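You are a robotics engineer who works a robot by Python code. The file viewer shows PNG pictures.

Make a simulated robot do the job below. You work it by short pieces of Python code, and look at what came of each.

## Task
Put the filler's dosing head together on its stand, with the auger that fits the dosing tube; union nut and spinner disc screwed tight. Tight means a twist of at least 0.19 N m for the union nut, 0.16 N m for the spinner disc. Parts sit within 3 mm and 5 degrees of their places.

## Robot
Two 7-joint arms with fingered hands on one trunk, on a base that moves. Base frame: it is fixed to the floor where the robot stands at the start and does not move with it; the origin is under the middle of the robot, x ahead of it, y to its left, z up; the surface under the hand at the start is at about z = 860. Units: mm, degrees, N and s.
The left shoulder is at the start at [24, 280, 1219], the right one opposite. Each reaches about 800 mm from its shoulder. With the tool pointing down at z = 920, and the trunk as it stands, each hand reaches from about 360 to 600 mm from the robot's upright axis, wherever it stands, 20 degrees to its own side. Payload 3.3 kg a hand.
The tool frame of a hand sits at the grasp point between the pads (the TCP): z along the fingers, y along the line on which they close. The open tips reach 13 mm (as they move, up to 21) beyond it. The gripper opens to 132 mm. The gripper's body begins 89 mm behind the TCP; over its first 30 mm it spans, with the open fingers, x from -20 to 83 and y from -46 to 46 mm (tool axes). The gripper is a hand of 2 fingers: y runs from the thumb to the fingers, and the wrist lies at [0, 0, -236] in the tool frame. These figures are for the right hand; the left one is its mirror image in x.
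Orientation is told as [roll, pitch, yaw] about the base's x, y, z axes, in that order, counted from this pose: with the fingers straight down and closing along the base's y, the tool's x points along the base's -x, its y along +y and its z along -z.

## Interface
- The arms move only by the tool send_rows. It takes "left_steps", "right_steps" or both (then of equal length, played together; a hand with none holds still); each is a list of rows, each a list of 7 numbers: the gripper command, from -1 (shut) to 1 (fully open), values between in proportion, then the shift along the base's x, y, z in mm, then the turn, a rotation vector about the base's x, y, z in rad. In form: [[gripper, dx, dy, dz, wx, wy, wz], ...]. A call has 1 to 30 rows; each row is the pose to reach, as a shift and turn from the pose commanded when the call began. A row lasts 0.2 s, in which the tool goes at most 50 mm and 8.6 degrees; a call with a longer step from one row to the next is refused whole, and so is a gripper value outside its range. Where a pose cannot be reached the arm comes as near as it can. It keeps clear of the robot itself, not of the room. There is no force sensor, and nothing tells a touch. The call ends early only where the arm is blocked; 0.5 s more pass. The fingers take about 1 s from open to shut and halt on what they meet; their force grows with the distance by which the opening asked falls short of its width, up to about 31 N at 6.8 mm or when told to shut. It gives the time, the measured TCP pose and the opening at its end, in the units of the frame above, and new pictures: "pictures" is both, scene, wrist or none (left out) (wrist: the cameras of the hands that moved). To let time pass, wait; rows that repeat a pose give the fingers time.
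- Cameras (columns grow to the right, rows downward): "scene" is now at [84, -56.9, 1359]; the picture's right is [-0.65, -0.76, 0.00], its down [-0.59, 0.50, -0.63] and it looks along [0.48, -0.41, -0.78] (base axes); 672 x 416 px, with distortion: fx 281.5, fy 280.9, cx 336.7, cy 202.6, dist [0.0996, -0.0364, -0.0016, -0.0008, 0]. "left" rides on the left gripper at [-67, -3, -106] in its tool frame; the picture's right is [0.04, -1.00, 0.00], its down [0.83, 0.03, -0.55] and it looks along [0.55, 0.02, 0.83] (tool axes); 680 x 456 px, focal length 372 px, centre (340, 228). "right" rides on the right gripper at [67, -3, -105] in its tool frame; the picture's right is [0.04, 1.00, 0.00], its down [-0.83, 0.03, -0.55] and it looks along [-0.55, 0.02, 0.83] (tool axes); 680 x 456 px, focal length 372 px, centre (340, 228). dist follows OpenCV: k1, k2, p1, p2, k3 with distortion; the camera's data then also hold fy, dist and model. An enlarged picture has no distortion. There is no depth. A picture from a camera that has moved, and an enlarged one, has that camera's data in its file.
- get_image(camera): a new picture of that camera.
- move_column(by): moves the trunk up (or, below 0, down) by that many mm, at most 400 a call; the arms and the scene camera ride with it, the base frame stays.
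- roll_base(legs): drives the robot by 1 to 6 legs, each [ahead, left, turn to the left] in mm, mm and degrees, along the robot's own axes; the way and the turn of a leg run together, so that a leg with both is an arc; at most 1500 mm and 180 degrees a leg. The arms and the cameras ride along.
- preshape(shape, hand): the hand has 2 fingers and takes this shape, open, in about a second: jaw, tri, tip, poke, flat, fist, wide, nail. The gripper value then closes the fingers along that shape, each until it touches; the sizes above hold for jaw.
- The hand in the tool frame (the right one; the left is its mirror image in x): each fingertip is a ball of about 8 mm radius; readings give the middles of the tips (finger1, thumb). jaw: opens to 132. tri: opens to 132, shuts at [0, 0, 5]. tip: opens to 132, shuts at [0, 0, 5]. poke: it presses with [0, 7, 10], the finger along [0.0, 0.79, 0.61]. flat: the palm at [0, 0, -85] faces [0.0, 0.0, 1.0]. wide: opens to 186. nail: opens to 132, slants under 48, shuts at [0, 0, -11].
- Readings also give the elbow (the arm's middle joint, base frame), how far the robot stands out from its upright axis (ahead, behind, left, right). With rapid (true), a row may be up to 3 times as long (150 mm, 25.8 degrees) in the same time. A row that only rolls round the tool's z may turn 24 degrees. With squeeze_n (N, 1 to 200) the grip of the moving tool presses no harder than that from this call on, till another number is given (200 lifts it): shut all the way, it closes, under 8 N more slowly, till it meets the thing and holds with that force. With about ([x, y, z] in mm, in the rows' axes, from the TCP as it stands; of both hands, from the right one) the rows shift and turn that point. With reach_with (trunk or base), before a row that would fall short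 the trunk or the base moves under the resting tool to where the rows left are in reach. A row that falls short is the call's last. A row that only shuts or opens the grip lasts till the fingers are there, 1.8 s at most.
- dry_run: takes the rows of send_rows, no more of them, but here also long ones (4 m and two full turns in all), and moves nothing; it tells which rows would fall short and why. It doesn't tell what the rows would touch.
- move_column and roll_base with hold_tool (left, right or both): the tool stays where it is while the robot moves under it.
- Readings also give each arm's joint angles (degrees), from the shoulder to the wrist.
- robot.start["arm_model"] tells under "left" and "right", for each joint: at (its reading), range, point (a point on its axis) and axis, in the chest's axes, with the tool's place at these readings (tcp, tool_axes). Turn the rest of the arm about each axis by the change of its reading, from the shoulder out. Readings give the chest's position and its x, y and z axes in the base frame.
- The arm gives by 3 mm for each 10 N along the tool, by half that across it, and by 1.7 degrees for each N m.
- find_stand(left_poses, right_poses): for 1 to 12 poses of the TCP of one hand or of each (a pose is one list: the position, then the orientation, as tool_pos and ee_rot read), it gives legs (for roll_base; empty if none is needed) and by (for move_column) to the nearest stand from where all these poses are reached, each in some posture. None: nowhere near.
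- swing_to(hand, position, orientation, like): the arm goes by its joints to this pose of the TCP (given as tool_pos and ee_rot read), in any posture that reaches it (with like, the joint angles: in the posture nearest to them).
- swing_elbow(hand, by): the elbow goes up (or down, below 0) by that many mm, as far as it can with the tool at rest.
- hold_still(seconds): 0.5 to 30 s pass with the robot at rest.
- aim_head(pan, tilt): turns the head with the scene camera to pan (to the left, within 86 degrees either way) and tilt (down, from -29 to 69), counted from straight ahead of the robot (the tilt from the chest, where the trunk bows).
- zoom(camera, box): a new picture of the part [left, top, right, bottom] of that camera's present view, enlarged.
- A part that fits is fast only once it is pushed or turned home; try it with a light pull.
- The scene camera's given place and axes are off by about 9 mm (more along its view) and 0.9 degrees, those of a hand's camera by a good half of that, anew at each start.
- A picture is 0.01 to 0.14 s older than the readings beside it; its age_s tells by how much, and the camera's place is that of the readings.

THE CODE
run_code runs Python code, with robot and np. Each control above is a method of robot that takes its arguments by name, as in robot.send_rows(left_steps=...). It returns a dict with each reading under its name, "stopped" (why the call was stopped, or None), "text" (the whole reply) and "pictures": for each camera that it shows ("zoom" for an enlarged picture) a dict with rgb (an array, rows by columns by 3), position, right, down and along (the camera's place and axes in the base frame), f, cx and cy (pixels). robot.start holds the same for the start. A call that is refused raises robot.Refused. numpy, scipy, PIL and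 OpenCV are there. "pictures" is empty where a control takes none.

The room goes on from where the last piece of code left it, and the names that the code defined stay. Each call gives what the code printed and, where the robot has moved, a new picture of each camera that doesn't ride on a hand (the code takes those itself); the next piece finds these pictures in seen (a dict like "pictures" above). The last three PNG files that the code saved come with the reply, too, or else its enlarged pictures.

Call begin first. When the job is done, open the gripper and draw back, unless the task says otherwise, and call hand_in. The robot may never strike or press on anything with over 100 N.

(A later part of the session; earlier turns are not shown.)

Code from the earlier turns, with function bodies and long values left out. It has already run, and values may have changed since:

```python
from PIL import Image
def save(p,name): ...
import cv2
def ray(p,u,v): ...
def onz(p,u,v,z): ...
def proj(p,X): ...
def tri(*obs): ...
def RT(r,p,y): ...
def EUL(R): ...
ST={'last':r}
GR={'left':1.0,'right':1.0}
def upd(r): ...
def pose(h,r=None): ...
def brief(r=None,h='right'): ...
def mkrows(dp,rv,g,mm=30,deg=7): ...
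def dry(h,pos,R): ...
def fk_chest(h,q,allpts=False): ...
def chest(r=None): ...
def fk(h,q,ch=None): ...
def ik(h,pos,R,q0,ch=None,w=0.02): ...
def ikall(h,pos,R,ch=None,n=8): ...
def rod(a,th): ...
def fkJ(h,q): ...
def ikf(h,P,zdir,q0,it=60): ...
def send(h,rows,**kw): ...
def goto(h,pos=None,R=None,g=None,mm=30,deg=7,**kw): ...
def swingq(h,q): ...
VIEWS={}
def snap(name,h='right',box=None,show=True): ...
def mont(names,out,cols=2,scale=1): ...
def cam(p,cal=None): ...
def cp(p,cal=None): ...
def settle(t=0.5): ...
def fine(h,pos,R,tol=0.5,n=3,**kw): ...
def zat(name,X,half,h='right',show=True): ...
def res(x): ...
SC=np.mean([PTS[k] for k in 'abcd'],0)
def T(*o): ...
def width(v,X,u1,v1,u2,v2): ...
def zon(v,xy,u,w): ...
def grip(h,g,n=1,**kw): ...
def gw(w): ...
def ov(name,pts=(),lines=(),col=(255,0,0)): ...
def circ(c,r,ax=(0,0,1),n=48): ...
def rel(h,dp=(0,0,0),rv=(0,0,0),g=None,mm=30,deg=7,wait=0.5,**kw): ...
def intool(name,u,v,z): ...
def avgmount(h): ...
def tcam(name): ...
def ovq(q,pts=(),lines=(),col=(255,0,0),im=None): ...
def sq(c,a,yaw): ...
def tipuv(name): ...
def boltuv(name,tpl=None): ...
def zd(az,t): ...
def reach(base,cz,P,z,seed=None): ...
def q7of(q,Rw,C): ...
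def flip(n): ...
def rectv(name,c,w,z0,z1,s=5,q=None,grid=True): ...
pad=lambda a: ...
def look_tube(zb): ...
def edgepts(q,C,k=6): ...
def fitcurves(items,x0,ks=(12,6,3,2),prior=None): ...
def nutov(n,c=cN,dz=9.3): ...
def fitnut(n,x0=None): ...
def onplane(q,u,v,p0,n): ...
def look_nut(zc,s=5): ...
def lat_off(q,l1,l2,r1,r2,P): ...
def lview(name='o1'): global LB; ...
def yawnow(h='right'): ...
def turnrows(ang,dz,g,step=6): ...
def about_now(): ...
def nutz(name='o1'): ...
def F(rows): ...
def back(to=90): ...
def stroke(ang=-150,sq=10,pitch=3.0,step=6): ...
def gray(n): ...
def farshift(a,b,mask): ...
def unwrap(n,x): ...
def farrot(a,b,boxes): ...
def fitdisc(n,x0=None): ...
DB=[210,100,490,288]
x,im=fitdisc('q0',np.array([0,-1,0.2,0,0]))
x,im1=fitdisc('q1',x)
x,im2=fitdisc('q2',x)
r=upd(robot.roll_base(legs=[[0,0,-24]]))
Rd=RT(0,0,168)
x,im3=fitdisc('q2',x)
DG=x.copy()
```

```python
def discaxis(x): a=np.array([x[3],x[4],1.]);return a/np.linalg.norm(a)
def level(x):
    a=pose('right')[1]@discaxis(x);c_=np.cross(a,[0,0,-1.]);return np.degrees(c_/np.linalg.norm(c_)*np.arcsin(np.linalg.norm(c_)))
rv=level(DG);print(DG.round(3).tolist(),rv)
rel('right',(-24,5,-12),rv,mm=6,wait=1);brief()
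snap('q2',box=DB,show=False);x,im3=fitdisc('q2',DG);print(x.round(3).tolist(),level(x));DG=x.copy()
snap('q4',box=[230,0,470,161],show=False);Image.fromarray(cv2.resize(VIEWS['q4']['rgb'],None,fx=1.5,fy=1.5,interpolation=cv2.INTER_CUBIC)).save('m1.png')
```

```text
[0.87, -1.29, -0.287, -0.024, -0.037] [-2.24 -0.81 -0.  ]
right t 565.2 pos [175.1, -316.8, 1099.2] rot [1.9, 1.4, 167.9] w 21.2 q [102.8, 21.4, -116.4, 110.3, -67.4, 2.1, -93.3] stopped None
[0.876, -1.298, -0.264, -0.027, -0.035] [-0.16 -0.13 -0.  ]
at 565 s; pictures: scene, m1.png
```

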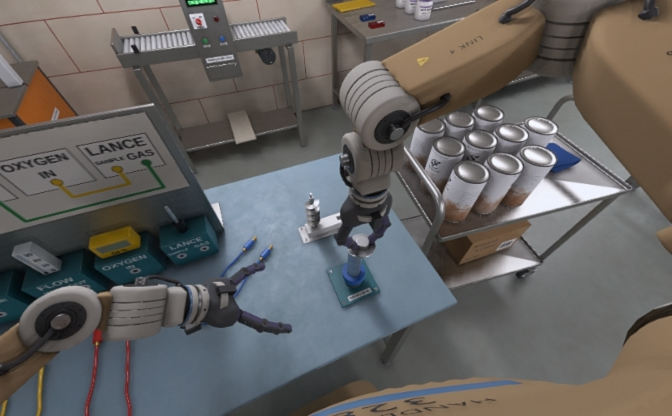

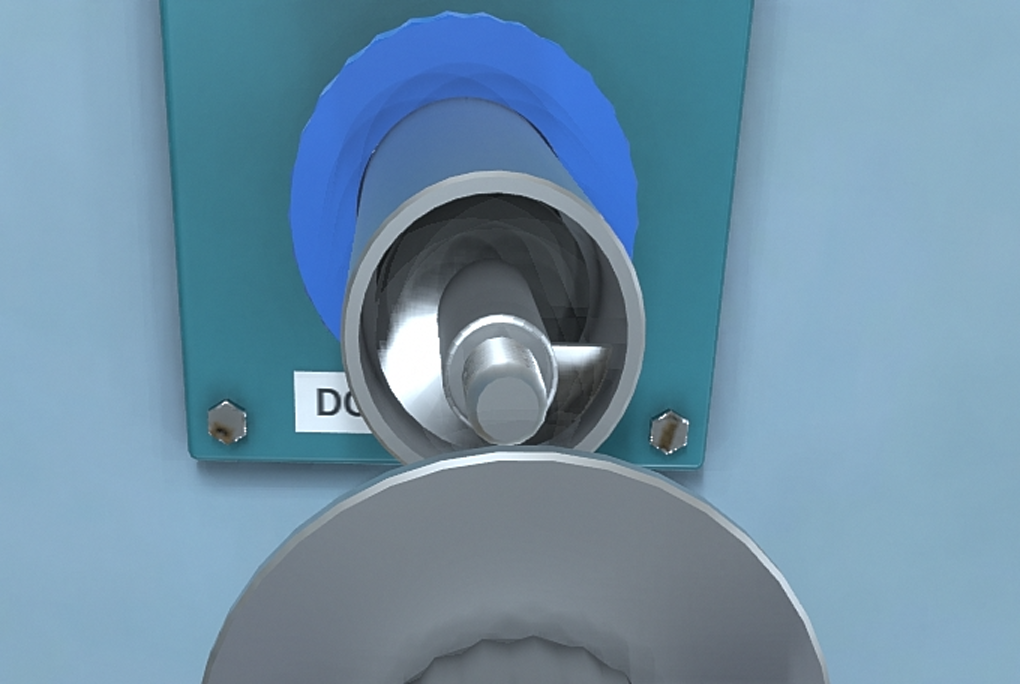

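```python
def wcam(n):
    q=tcam(n);tp,tR=VIEWS[n]['tool'];q2=dict(q)
    q2.update(position=tp+tR@q['position'],right=tR@q['right'],down=tR@q['down'],along=tR@q['along']);return q2
def hole(n=None):
    tp,tR=VIEWS[n]['tool'] if n else pose('right');return tp+tR@(DG[:3]+19.2*discaxis(DG))
q=wcam('q4')
tip=onz(q,508/1.5,410/1.5,1052);tub=(onz(q,341/1.5,330/1.5,1025.5)+onz(q,646/1.5,330/1.5,1025.5))/2;nu=(onz(q,289/1.5,205/1.5,919.5)+onz(q,638/1.5,205/1.5,919.5))/2
print(tip,tub,nu,hole('q4'));ey=np.array([0.208,0.978,0]);print('tip-tube lat',(tip-tub)@ey,'tip-nut lat',(tip-nu)@ey)
TIPNUT=(tip-nu)@ey;TIPTUB=(tip-tub)@ey
d=tip-hole('q4');print(d)
rel('right',(d[0],d[1],-10),mm=5);rel('right',(0,0,d[2]+10+5),mm=3,wait=1);brief()
def look_disc():
    snap('q4',box=[230,0,470,161],show=False);zat('r0',(199,-323,1048),38,h='left',show=False)
    im2,e=rectv('r0',SC,40,1022,1079,s=8)
    Image.fromarray(np.hstack([VIEWS['q4']['rgb'],im2[:456]])).save('m1.png');return e
e=look_disc();print(e)
```

```text
[ 199.85 -320.9  1052.  ] [ 202.09 -321.38 1025.5 ] [ 201.73 -322.14  919.5 ] [ 176.18 -315.65 1080.24]
tip-tube lat -0.00029524600841704005 tip-nut lat 0.8242194219998252
[ 23.67  -5.25 -28.24]
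right t 569.7 pos [197.8, -321.1, 1075.0] rot [1.9, 1.4, 167.9] w 21.7 q [99.2, 19.5, -118.4, 101.5, -65.2, 1.8, -99.6] stopped None
[-0.99  0.12  0.  ]
at 570 s; pictures: scene, m1.png
```

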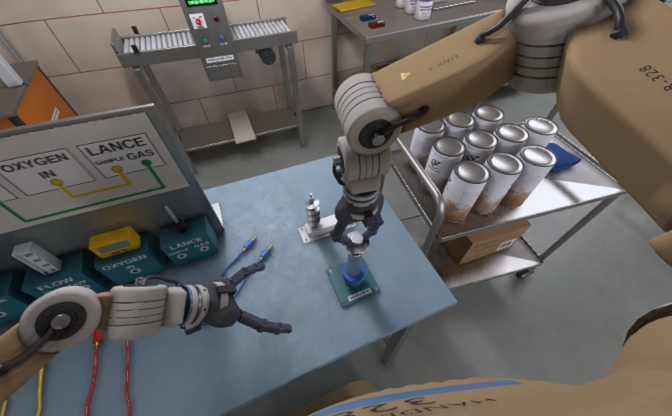

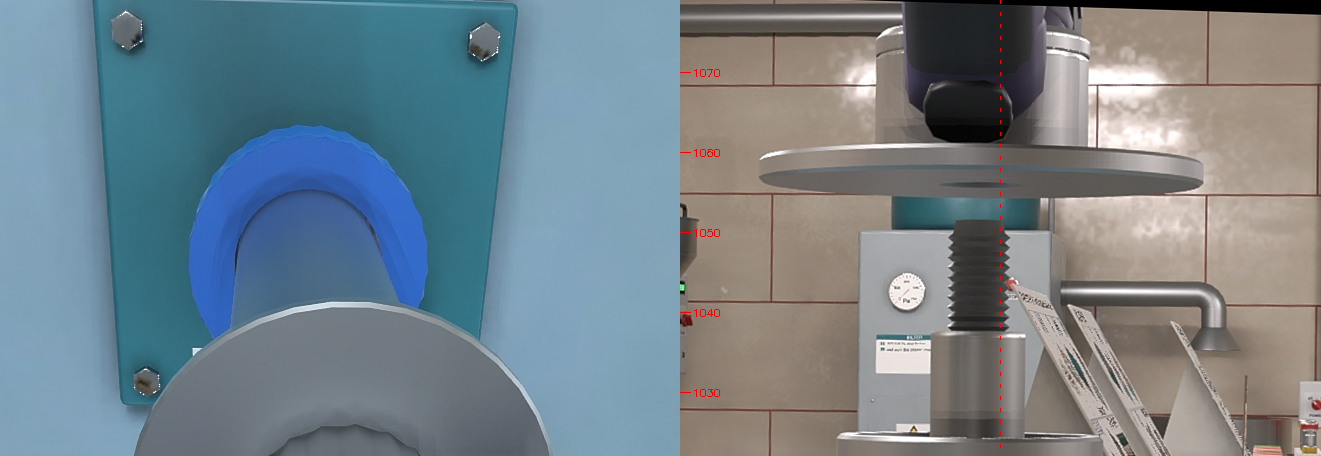

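```python
q=wcam('q4');nu=(onz(q,189,260,919.5)+onz(q,428,255,919.5))/2
h_=hole('q4');print(nu,h_,'lat by nut',(nu-h_)@ey+TIPNUT)
l2=lat_off(q,(238,240),(231,325),(378,232),(398,300),h_);print('lat by tube',l2+TIPTUB)
lat=((nu-h_)@ey+TIPNUT+l2+TIPTUB)/2
d=np.linalg.solve(np.array([e[:2],ey[:2]]),[-0.2,lat]);print(d)
rel('right',(d[0],d[1],-2),mm=1);look_disc();a=np.array(Image.open('m1.png'));brief()
rel('right',(0,0,-4),mm=1);look_disc();b=np.array(Image.open('m1.png'));brief()
Image.fromarray(np.vstack([a,b])).save('m1.png')
```

```text
[ 201.41 -321.31  919.5 ] [ 198.88 -319.95 1056.04] lat by nut 0.023805579721468795
lat by tube 0.7936238110477388
[0.24 0.37]
right t 571.1 pos [198.5, -322.1, 1071.1] rot [1.9, 1.4, 168.0] w 21.7 q [98.8, 19.2, -118.5, 100.9, -64.9, 1.5, -99.8] stopped None
right t 572.5 pos [199.9, -321.9, 1070.1] rot [1.9, 1.4, 167.9] w 21.7 q [98.5, 19.1, -118.6, 100.6, -64.7, 1.4, -100.0] stopped None
at 573 s; pictures: scene, m1.png
```

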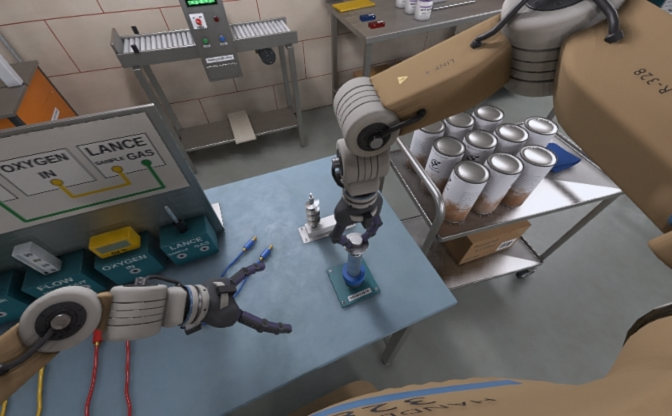

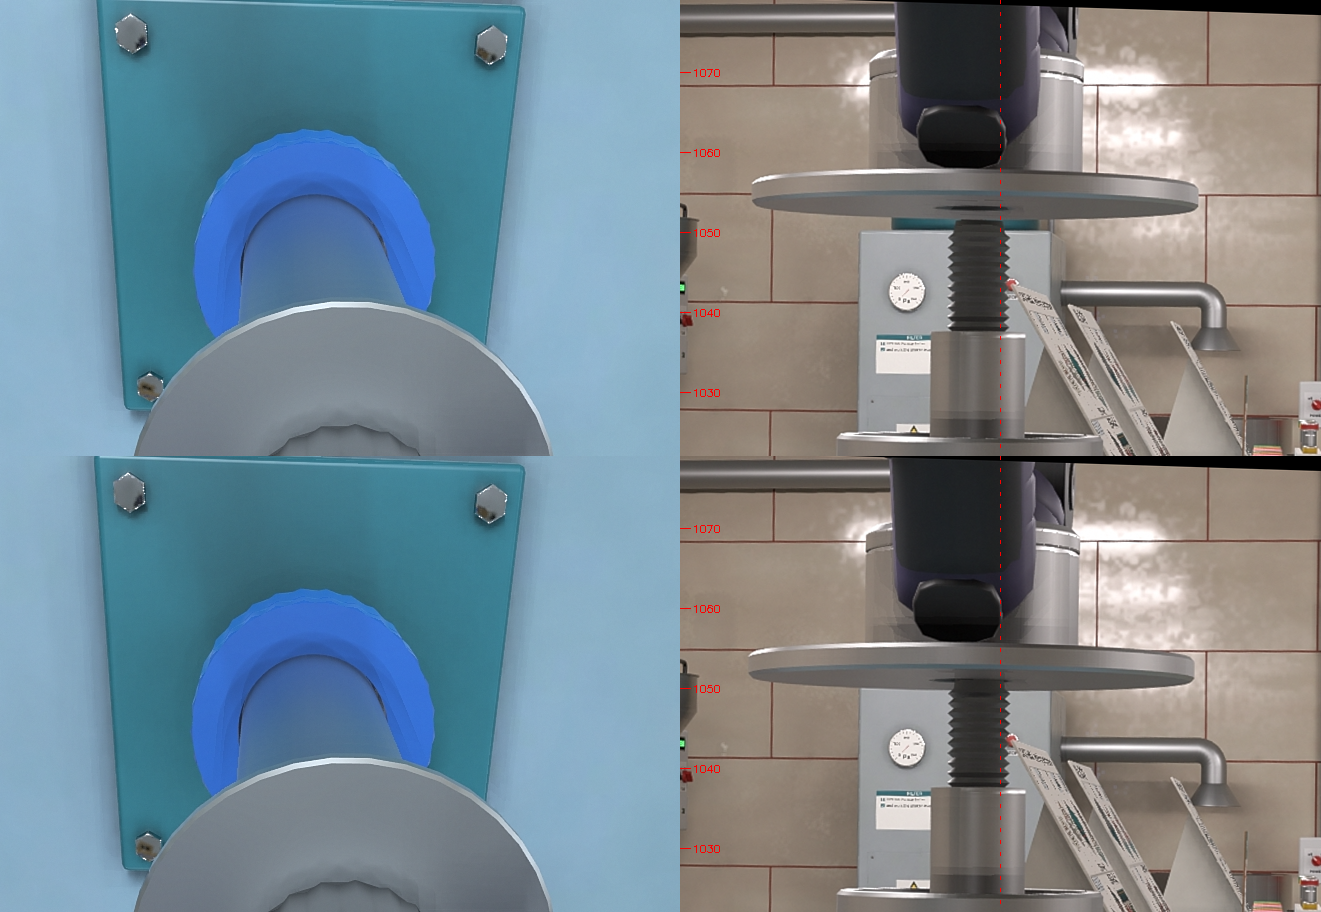

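```python
rel('right',(-1.1,0.1,0),mm=1);look_disc();a=np.array(Image.open('m1.png'));brief()
rel('right',(0,0,-2.5),mm=1);look_disc();b=np.array(Image.open('m1.png'));brief()
snap('q2',box=DB,show=False);x,im3=fitdisc('q2',DG);print(x.round(3).tolist(),level(x))
Image.fromarray(np.vstack([a,b])).save('m1.png')
```

```text
right t 573.7 pos [198.5, -320.8, 1070.0] rot [1.9, 1.4, 168.0] w 21.7 q [98.4, 19.1, -118.6, 100.9, -64.8, 1.2, -99.7] stopped None
right t 574.9 pos [198.5, -321.5, 1067.8] rot [1.9, 1.4, 168.0] w 21.7 q [98.1, 19.0, -118.7, 100.5, -64.6, 1.1, -99.9] stopped None
[0.914, -1.53, -0.443, -0.03, -0.023] [ 0.49 -0.42  0.  ]
at 575 s; pictures: scene, m1.png
```

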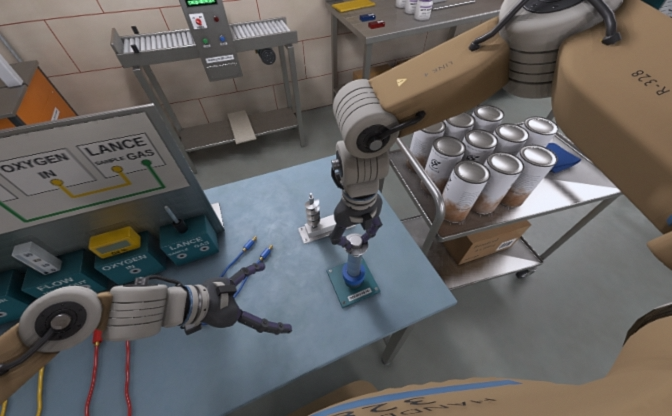

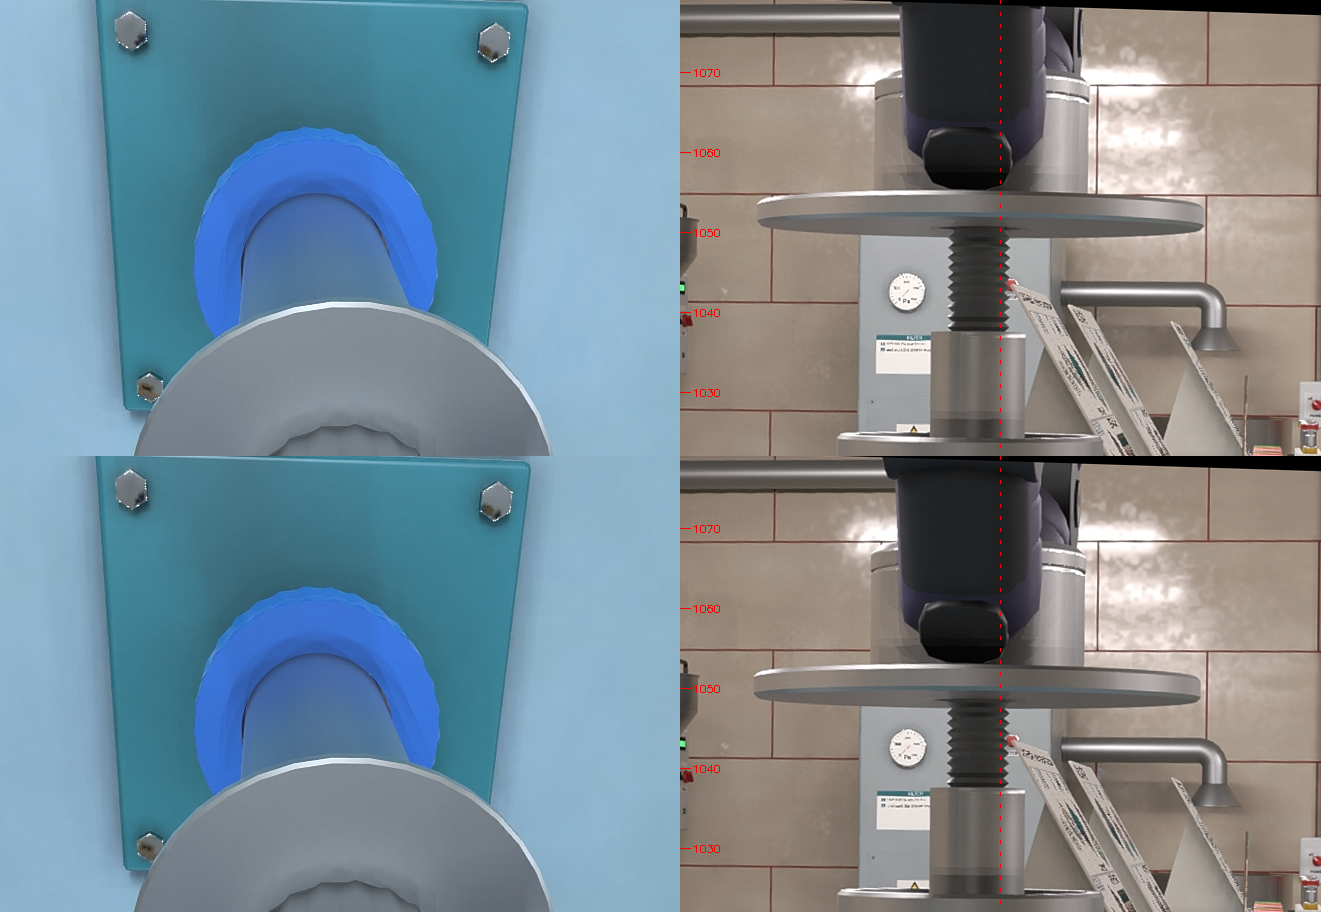

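```python
p=VIEWS['r0'];snap('l1','left',show=False);u,v=proj(cp('l1'),(199,-323,1044));DLB=[u-57,v-38,u+57,v+38];snap('dref','left',box=DLB,show=False);DQ=cp('dref')
def discz(name='r1'):
    snap(name,'left',box=DLB,show=False);q=dict(DQ);q['rgb']=VIEWS[name]['rgb']
    im,_=rectv(None,SC,40,1018,1075,s=8,q=q,grid=False);g=cv2.cvtColor(im,cv2.COLOR_RGB2GRAY)
    global DT
    if DT is None:
        y0=int((1075-1054.5)*8);DT=(g[y0:y0+55,100:200].copy(),g[y0:y0+55,400:500].copy(),y0,g[290:400,235:365].copy())
    out=[]
    gy=lambda a:cv2.Sobel(a.astype(np.float32),cv2.CV_32F,0,1)
    for t,x0_ in ((DT[0],100),(DT[1],400)):
        m=cv2.matchTemplate(g[:,x0_:x0_+100],t,cv2.TM_CCOEFF_NORMED)[:,0];out.append(-(m.argmax()-DT[2])/8)
    m=cv2.matchTemplate(g[330:430,200:400],DT[3][50:],cv2.TM_CCOEFF_NORMED);l=cv2.minMaxLoc(m)[3]
    return out,((l[0]-35)/8,(l[1]-10)/8),im
DT=None
o,sh,im=discz();print(o,sh);ims=[im]
for dz in (-1.5,-1.5,-1.5):
    rel('right',(0,0,dz),mm=1);o,sh,im=discz();ims.append(im);print(o,sh,pose('right')[0])
    if len(ims)>2 and abs(np.mean(o)-last)<0.3: break
    last=np.mean(o)
mont(ims,'m1.png')
```

```text
[np.float64(0.0), np.float64(0.0)] (0.0, 0.0)
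[np.float64(-2.125), np.float64(-2.0)] (0.25, 0.0) [ 197.3 -321.6 1065.4]
[np.float64(-3.5), np.float64(-3.5)] (0.375, 0.0) [ 197.  -321.  1063.4]
[np.float64(-5.375), np.float64(-5.0)] (0.25, 0.0) [ 199.1 -320.7 1062.2]
at 579 s; pictures: scene, m1.png
```

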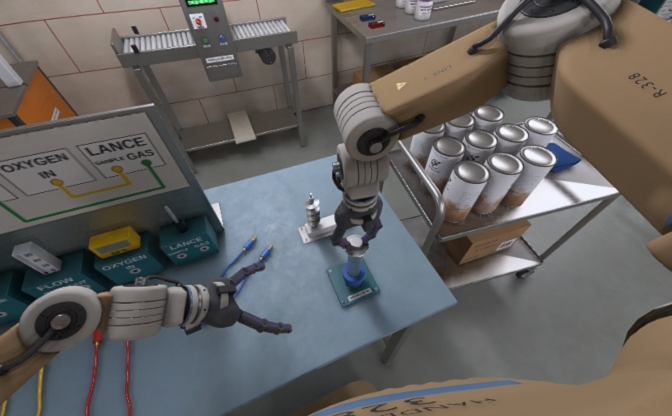

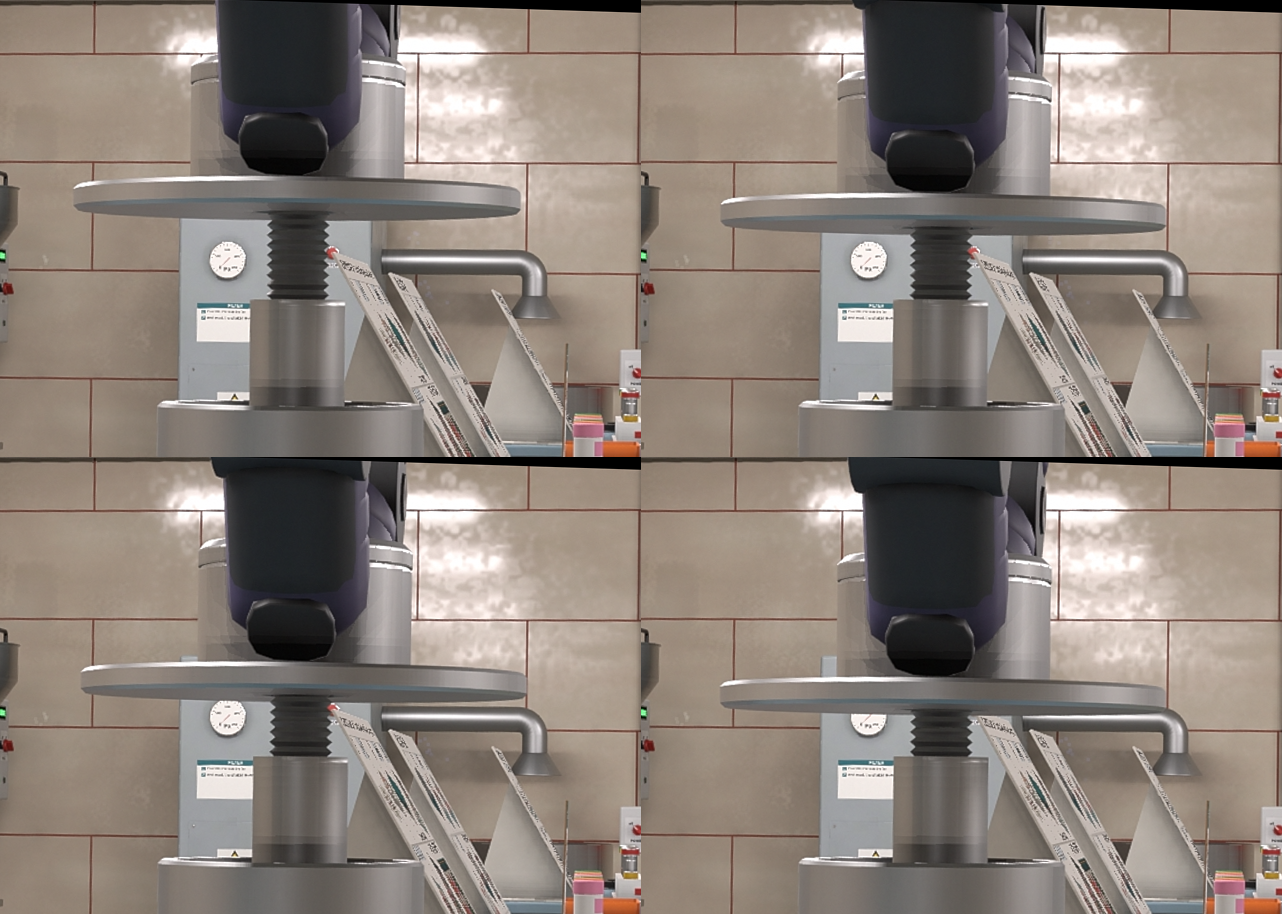

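```python
last=np.mean(o);ims=[];stall=0
for i in range(8):
    rel('right',(0,0,-1),mm=1);o,sh,im=discz();ims.append(im);print(o,sh,pose('right')[0])
    stall=stall+1 if abs(np.mean(o)-last)<0.25 else 0
    last=np.mean(o)
    if stall>=2: break
mont(ims[-2:],'m1.png')
snap('q2',box=DB,show=False);x,im3=fitdisc('q2',DG);print(x.round(3).tolist(),level(x))
```

```text
[np.float64(-6.375), np.float64(-6.375)] (0.375, 0.0) [ 197.4 -320.  1062. ]
[np.float64(-6.375), np.float64(-6.375)] (0.625, 0.0) [ 198.2 -323.1 1059.8]
[np.float64(-6.375), np.float64(-6.375)] (0.5, 0.0) [ 198.3 -323.4 1059.7]
[0.917, -1.502, -1.118, -0.028, -0.031] [-0.   -0.22 -0.  ]
at 582 s; pictures: scene, m1.png
```

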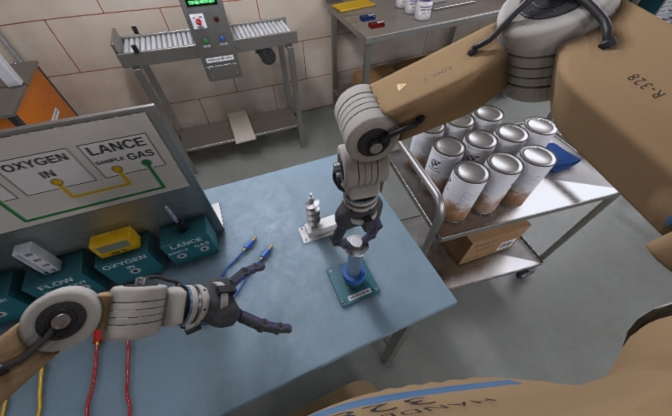

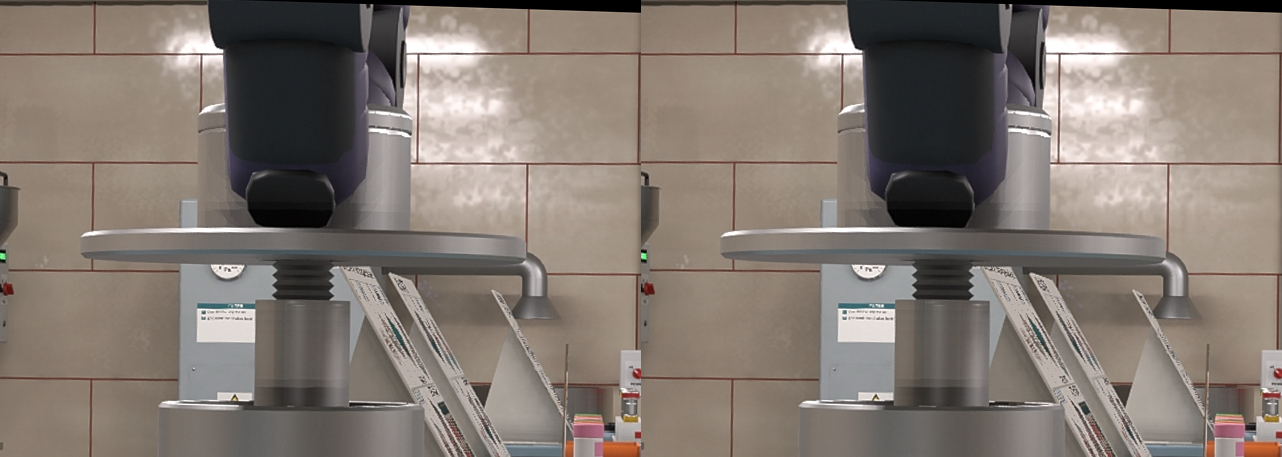

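```python
DG=x.copy()
def about_d(c=None):
    a=pose('right')[1]@(DG[:3]+8*discaxis(DG) if c is None else c);return [float(a[0]),float(a[1]),0.]
def tyaw(): 
    x_=pose('right')[1][:,0];return np.degrees(np.arctan2(-x_[1],-x_[0]))
rel('right',(0.4,0,0.5),mm=1)
ims=[]
for k in range(2):
    y0=tyaw();rows=F(turnrows(-120,-0.5,-1,6))
    t=robot.dry_run(right_steps=rows,about=about_d())['text']
    if 'every row' not in t: print(t);break
    r=send('right',rows,about=about_d());settle();brief()
    o,sh,im=discz();ims.append(im);print(o,sh,'lag',(tyaw()-y0+120+180)%360-180)
mont(ims,'m1.png')
snap('q2',box=DB,show=False);x,im3=fitdisc('q2',DG);print(x.round(3).tolist(),level(x))
```

```text
right t 587.6 pos [198.9, -317.2, 1060.9] rot [1.9, 1.2, 47.8] w 22.2 q [91.2, 21.0, -109.7, 94.1, -71.4, 1.6, 12.7] stopped None
[np.float64(-27.75), np.float64(-7.0)] (1.125, -0.125) lag 0.10000000000002274
right t 592.4 pos [201.3, -320.9, 1059.4] rot [1.6, 1.3, -72.4] w 22.7 q [86.7, 25.0, -103.7, 96.6, -73.2, -5.0, 131.1] stopped None
[np.float64(6.75), np.float64(-10.125)] (-0.25, -0.25) lag -0.20000000000001705
[0.957, -1.376, 0.401, -0.061, -0.034] [2.19 0.33 0.  ]
at 592 s; pictures: scene, m1.png
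```

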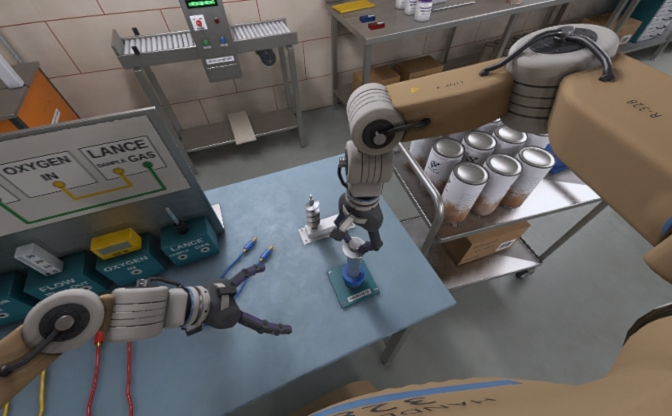

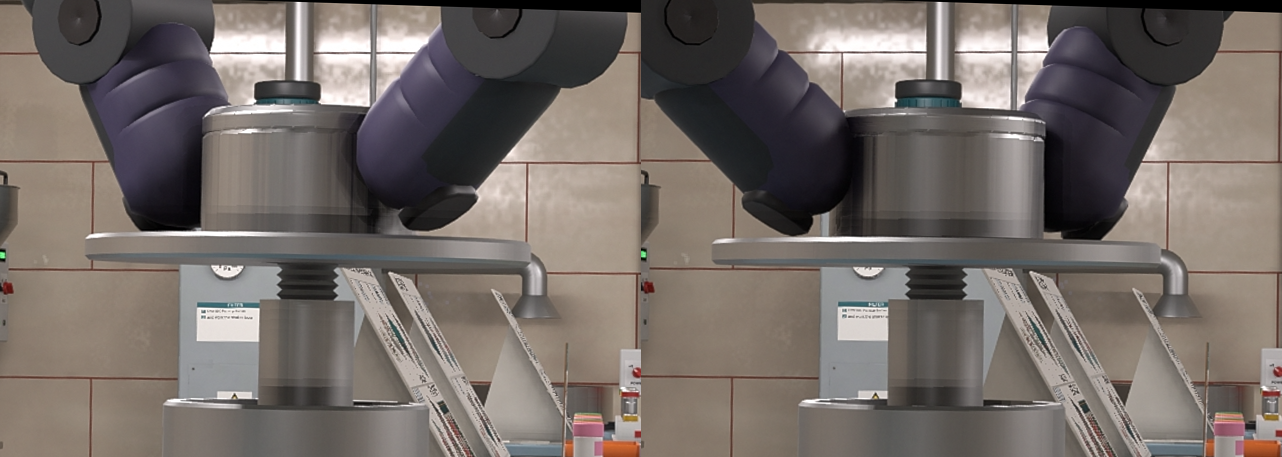

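```python
def roll(ang,dz=0,step=12):
    a=about_d(np.array([0.2,-0.8,5]))
    n=int(np.ceil(abs(ang)/8.4/30))
    for i in range(n):
        a=about_d(np.array([0.2,-0.8,5]));r=send('right',F(turnrows(ang/n,dz/n,GR['right'],8.4)),about=a)
        if r['stopped'] or 'short' in r['text']: print('!!',r['text']);return False
    settle();return True
def centre(n=2,zt=0.3):
    global x
    for i in range(n):
        snap('q2',box=DB,show=False);x,im=fitdisc('q2',np.array([0,-1.2,zt+0.5,0,0]));dd=np.array([x[0],x[1]+1.3,x[2]-zt]);print(' knob',x.round(2))
        if np.linalg.norm(dd)<0.6 or np.linalg.norm(dd)>5: break
        rel('right',pose('right')[1]@dd,mm=1.5)
    return im
grip('right',gw(30));grip('right',gw(35));settle()
o,sh,im0=discz()
rel('right',(0,0,2),mm=1)
goto('right',None,RT(0,0,tyaw()));settle()
roll(290);brief()
im=centre(3);o,sh,im1=discz()
mont([im0,im1],'m1.png');Image.fromarray(im).save('m2.png')
```

```text
right t 605.8 pos [199.6, -320.1, 1061.0] rot [-0.1, 0.0, -142.2] w 35.5 q [103.6, 15.7, -131.4, 100.0, -50.9, 6.8, -148.3] stopped None
 knob [-1.51 -0.52 -0.56 -0.    0.01]
 knob [-1.34 -2.06  0.38 -0.    0.01]
 knob [ 0.02 -0.76 -0.38 -0.    0.01]
at 609 s; pictures: scene, m1.png, m2.png
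```

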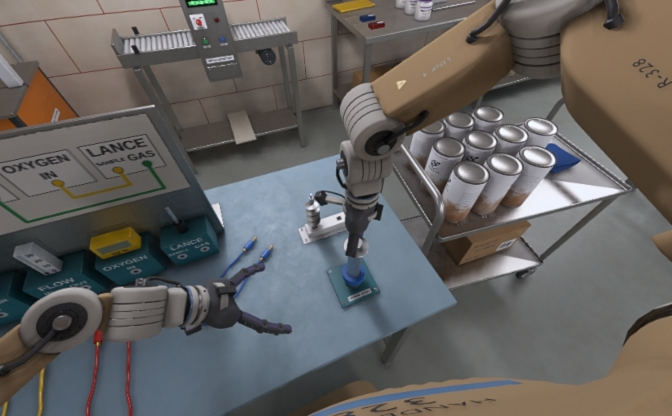

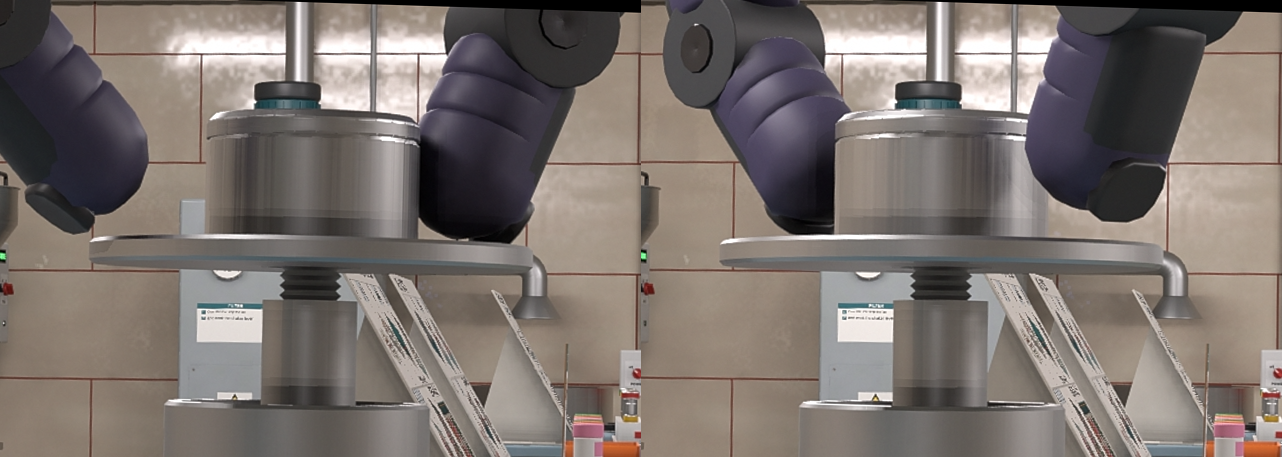

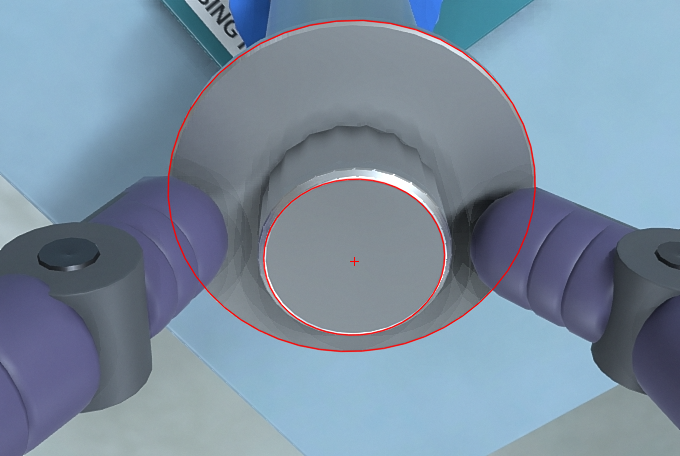

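```python
def gap(im):
    g=cv2.cvtColor(im,cv2.COLOR_RGB2GRAY).astype(float);pr=g[230:330,290:312].mean(1);return pr
def dstroke(ang=-290,sq=14):
    grip('right',-1,squeeze_n=6);grip('right',-1,n=1,squeeze_n=sq);settle();y0=tyaw();w0=ST['last']['right_gripper_width']
    roll(ang,dz=ang/360*1.6);o,sh,im=discz()
    print('lag',round((tyaw()-y0-ang+180)%360-180,2),'w',w0,ST['last']['right_gripper_width'],pose('right')[0],ST['last']['right_joint angles'][6],sh)
    return im
def dopen():
    GR['right']=gw(30);send('right',[[gw(26),0,0,0.7,0,0,0],[gw(30),0,0,1.5,0,0,0],[gw(35),0,0,2,0,0,0]]);grip('right',gw(35));settle()
im_a=dstroke()
dopen();o,sh,im_b=discz();roll(290);centre(2,zt=0.6)
im_c=dstroke()
dopen();o,sh,im_d=discz()
mont([im_a,im_b,im_c,im_d],'m1.png')
```

```text
lag 0.6 w 23.7 23.8 [ 199.6 -322.5 1059.1] 132.0 (0.0, 0.0)
 knob [-0.16 -1.59  3.54  0.01  0.01]
 knob [ 0.02 -1.36  0.43  0.01  0.01]
lag 0.3 w 23.5 24.0 [ 198.6 -321.6 1059.7] 132.8 (0.5, 0.0)
at 645 s; pictures: scene, m1.png
```

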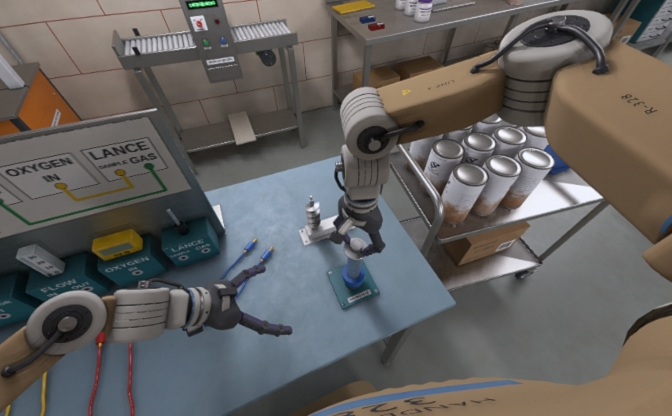

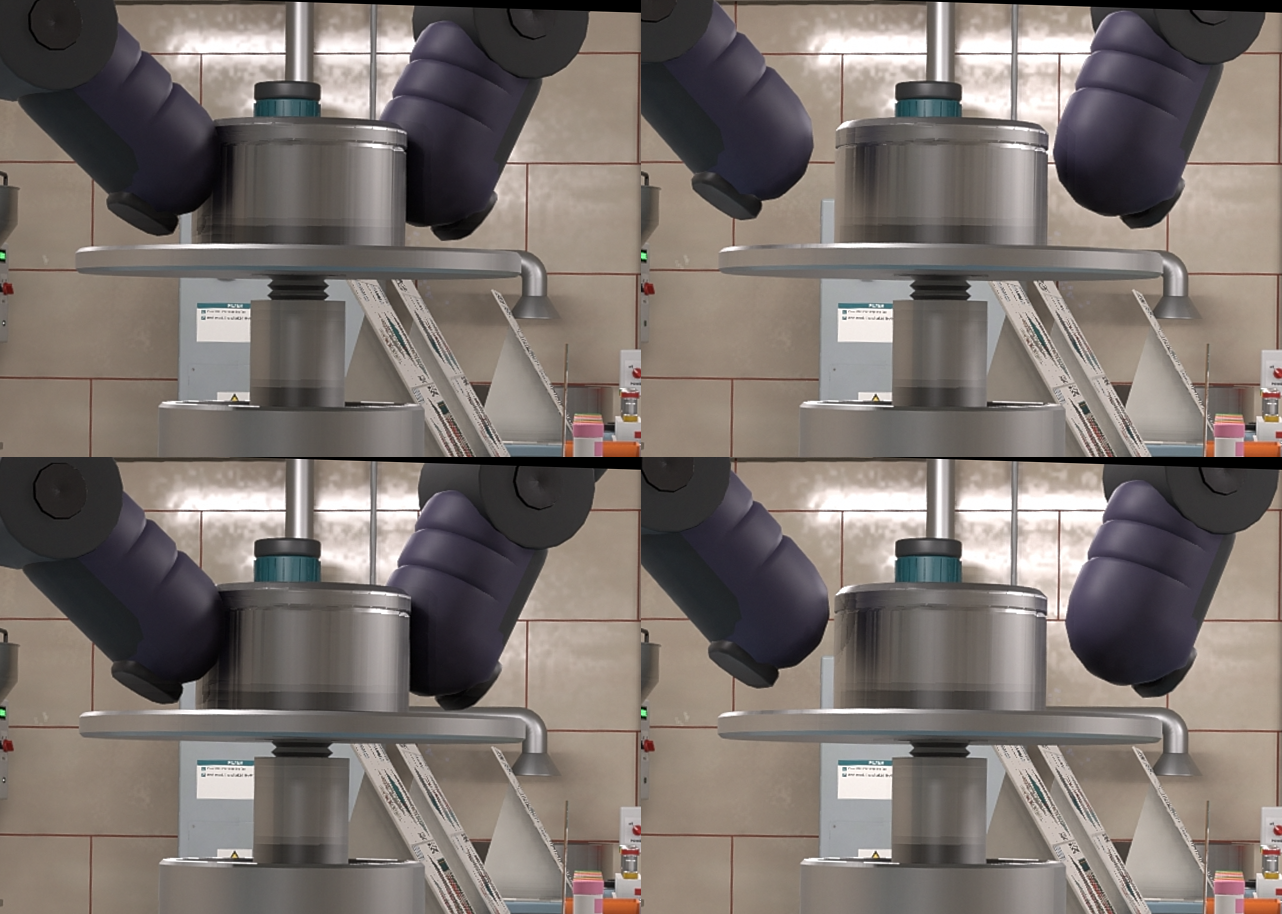

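```python
def dstroke(ang=-290,sq=14):
    grip('right',-1,squeeze_n=6);grip('right',-1,n=1,squeeze_n=sq);settle();y0=tyaw();w0=ST['last']['right_gripper_width']
    roll(ang,dz=ang/360*1.25);o,sh,im=discz()
    print('lag',round((tyaw()-y0-ang+180)%360-180,2),'w',w0,ST['last']['right_gripper_width'],pose('right')[0],ST['last']['right_joint angles'][6],sh)
    return im
ims=[]
for k in range(2):
    roll(290);centre(2,zt=0.5)
    ims.append(dstroke())
    dopen();o,sh,im=discz();ims.append(im)
mont(ims,'m1.png')
```

```text
knob [ 0.01 -1.14  2.21  0.    0.01]
 knob [ 0.18 -0.97  0.13  0.    0.01]
lag 0.1 w 23.6 22.1 [ 198.8 -324.  1056.4] 132.6 (-0.125, 0.0)
 knob [ 0.66 -0.68  2.32  0.    0.  ]
 knob [ 0.72 -3.09  0.64  0.    0.01]
lag 0.5 w 22.0 21.6 [ 199.9 -321.1 1056.8] 129.6 (0.25, -0.125)
at 692 s; pictures: scene, m1.png
```

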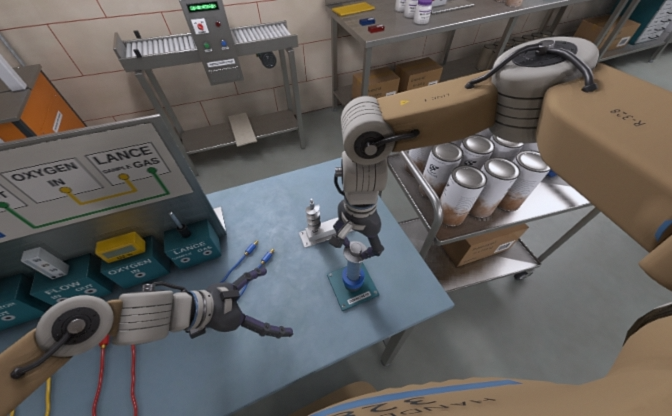

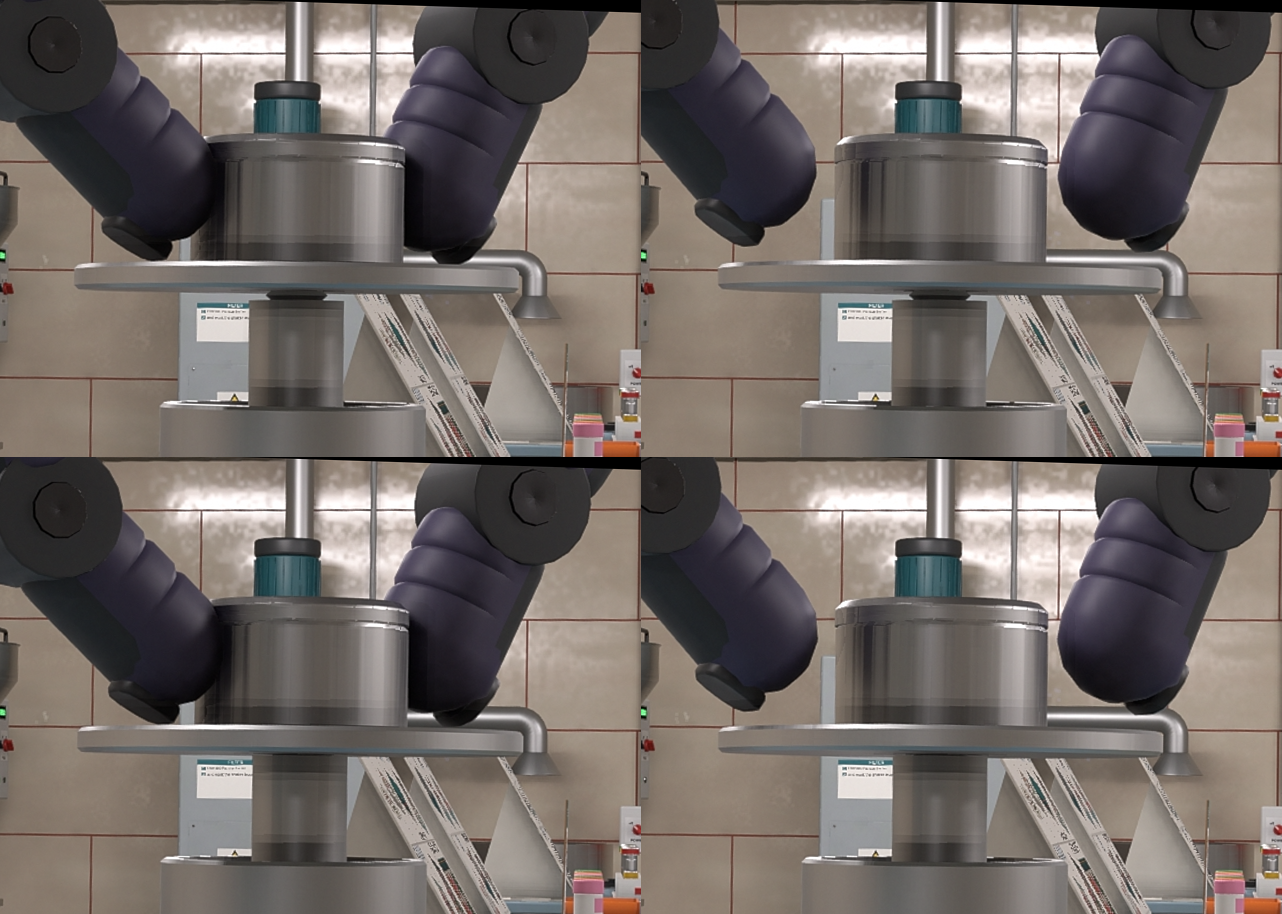

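```python
roll(240);centre(3,zt=0.0);brief()
grip('right',-1,squeeze_n=6);grip('right',-1,n=2,squeeze_n=24);settle();brief()
KB=[270,135,440,249]
def kun(n,x):
    q=tcam(n);th=np.radians(np.arange(-60,60,0.25));hs=np.arange(-1,19,0.2)
    X=x[:3]+hs[:,None,None]*discaxis(x)+13.4*(np.cos(th)[None,:,None]*np.array([1.,0,0])+np.sin(th)[None,:,None]*np.array([0,1.,0]))
    uv=proj(q,X).astype(np.float32);im=cv2.remap(np.ascontiguousarray(q['rgb']).astype(np.float32),uv[...,0],uv[...,1],cv2.INTER_CUBIC)
    g=im.mean(2);g=g-cv2.GaussianBlur(g,(0,0),10);return np.clip(128+g*5,0,255).astype(np.uint8)
KL=[]
def klog():
    global x
    i=len(KL);snap('q2',box=DB,show=False);x,_=fitdisc('q2',x);snap('K%d'%i,box=KB,show=False);snap('KF%d'%i,show=False)
    KL.append((tyaw(),kun('K%d'%i,x),x.copy()))
klog();Y0=tyaw()
for i in range(1,7):
    roll(-6);klog();print(i,'lag',round((tyaw()-Y0+6*i+180)%360-180,2),ST['last']['right_gripper_width'],x.round(2))
Image.fromarray(np.vstack([k[1] for k in KL])).resize((960,1400)).save('m1.png')
save(VIEWS['KF6'],'m2.png')
```

```text
knob [-0.56 -0.72  2.33  0.   -0.  ]
 knob [ 2.16 -2.21  0.21  0.   -0.  ]
 knob [-0.45 -0.5  -0.44  0.   -0.  ]
right t 702.0 pos [200.0, -322.8, 1057.5] rot [0.0, -0.3, 167.6] w 33.7 q [97.9, 17.6, -126.2, 97.0, -55.8, 3.7, -102.0] stopped None
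right t 704.6 pos [198.5, -322.2, 1058.1] rot [0.0, -0.3, 167.6] w 22.9 q [97.9, 17.5, -126.1, 97.2, -55.8, 3.6, -101.8] stopped None
1 lag 0.6 22.9 [-0.77 -1.37 -0.66  0.   -0.01]
2 lag 0.4 22.9 [-0.75 -1.34 -0.81 -0.   -0.01]
3 lag 0.6 22.9 [-0.75 -1.3  -0.4  -0.   -0.01]
4 lag 0.4 22.9 [-0.69 -1.31 -0.75  0.01 -0.  ]
5 lag 0.4 22.9 [-0.63 -1.31 -0.82  0.   -0.  ]
6 lag 0.5 22.9 [-0.66 -1.32 -0.75  0.   -0.01]
at 711 s; pictures: scene, m1.png, m2.png
```

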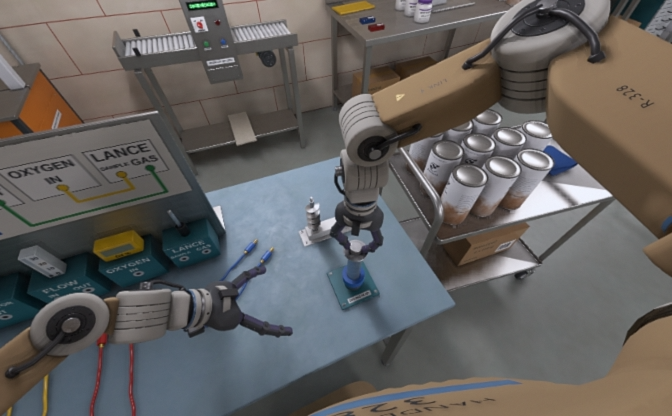

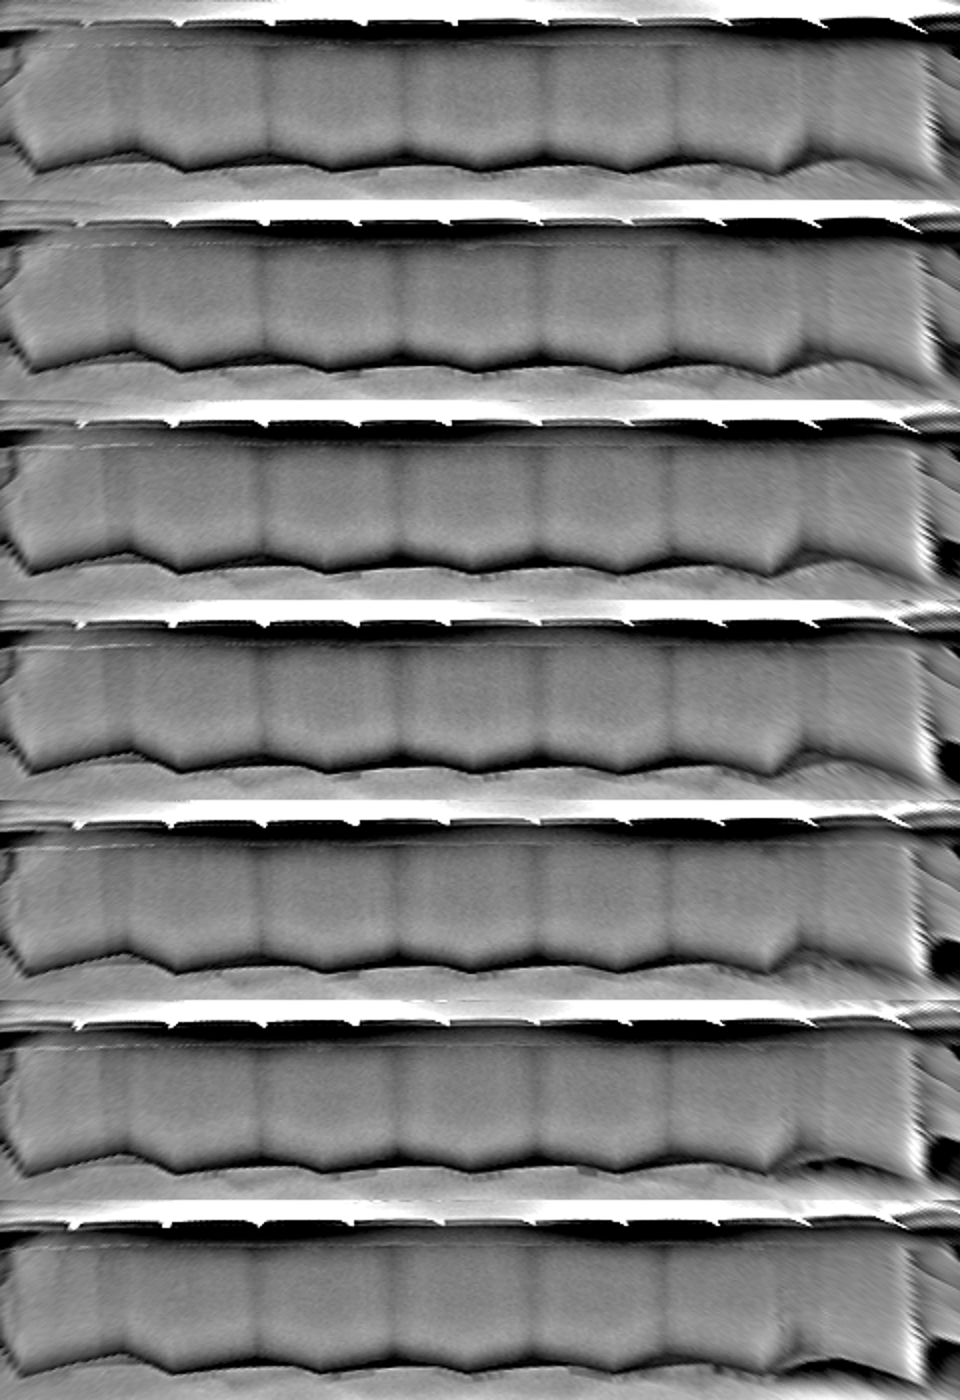

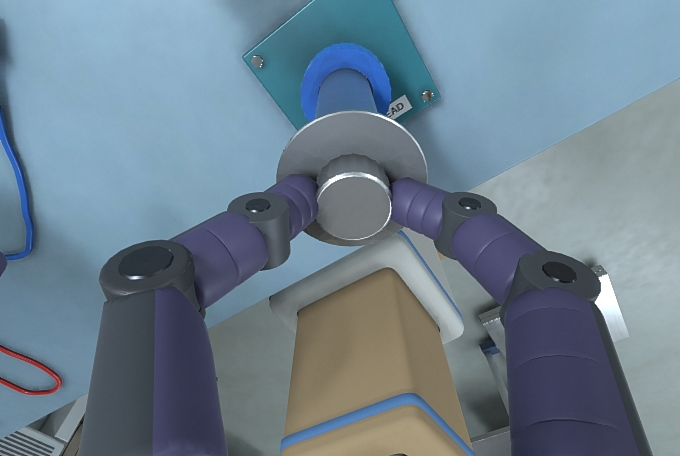

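```python
def kshift(a,b):
    A=a[25:95].astype(np.float32);B=b[25:95].astype(np.float32)
    m=cv2.matchTemplate(B[:,85:385],A[:,120:350],cv2.TM_CCOEFF_NORMED)[0];return (m.argmax()-35)*0.25,m.max()
print([kshift(KL[i-1][1],KL[i][1]) for i in range(1,len(KL))])
tot=36;ns=0
for i in range(26):
    roll(-7,dz=-0.025);tot+=7;klog();s_,c_=kshift(KL[-2][1],KL[-1][1])
    print(tot,'lag',round((tyaw()-Y0+tot+180)%360-180,2),ST['last']['right_gripper_width'],'slip',s_,round(c_,2),x[:3].round(1))
    ns=ns+1 if abs(s_)>3.5 else 0
    if ns>=2 or ST['last']['right_joint angles'][6]>140: break
Image.fromarray(np.vstack([k[1] for k in KL[-5:]])).resize((960,1000)).save('m1.png')
o,sh,im=discz();Image.fromarray(im).save('m2.png')
```

```text
[(np.float64(-0.5), np.float32(0.9760749)), (np.float64(-0.25), np.float32(0.95234686)), (np.float64(0.0), np.float32(0.9846173)), (np.float64(-0.25), np.float32(0.96182233)), (np.float64(-0.25), np.float32(0.9769555)), (np.float64(-0.25), np.float32(0.977329))]
43 lag 0.5 22.9 slip -1.25 0.97 [-0.6 -1.3 -0.8]
50 lag 0.6 22.9 slip -1.25 0.95 [-0.6 -1.3 -0.5]
57 lag 0.9 22.9 slip -1.25 0.97 [-0.4 -1.3 -0.9]
64 lag 0.8 22.9 slip -3.5 0.98 [-1.2 -1.3 -0.6]
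71 lag 0.7 22.4 slip -7.5 0.82 [-4.3 -1.5 -0.7]
78 lag 0.9 22.3 slip -6.75 0.78 [-4.5 -1.6 -0.8]
at 718 s; pictures: scene, m1.png, m2.png
```

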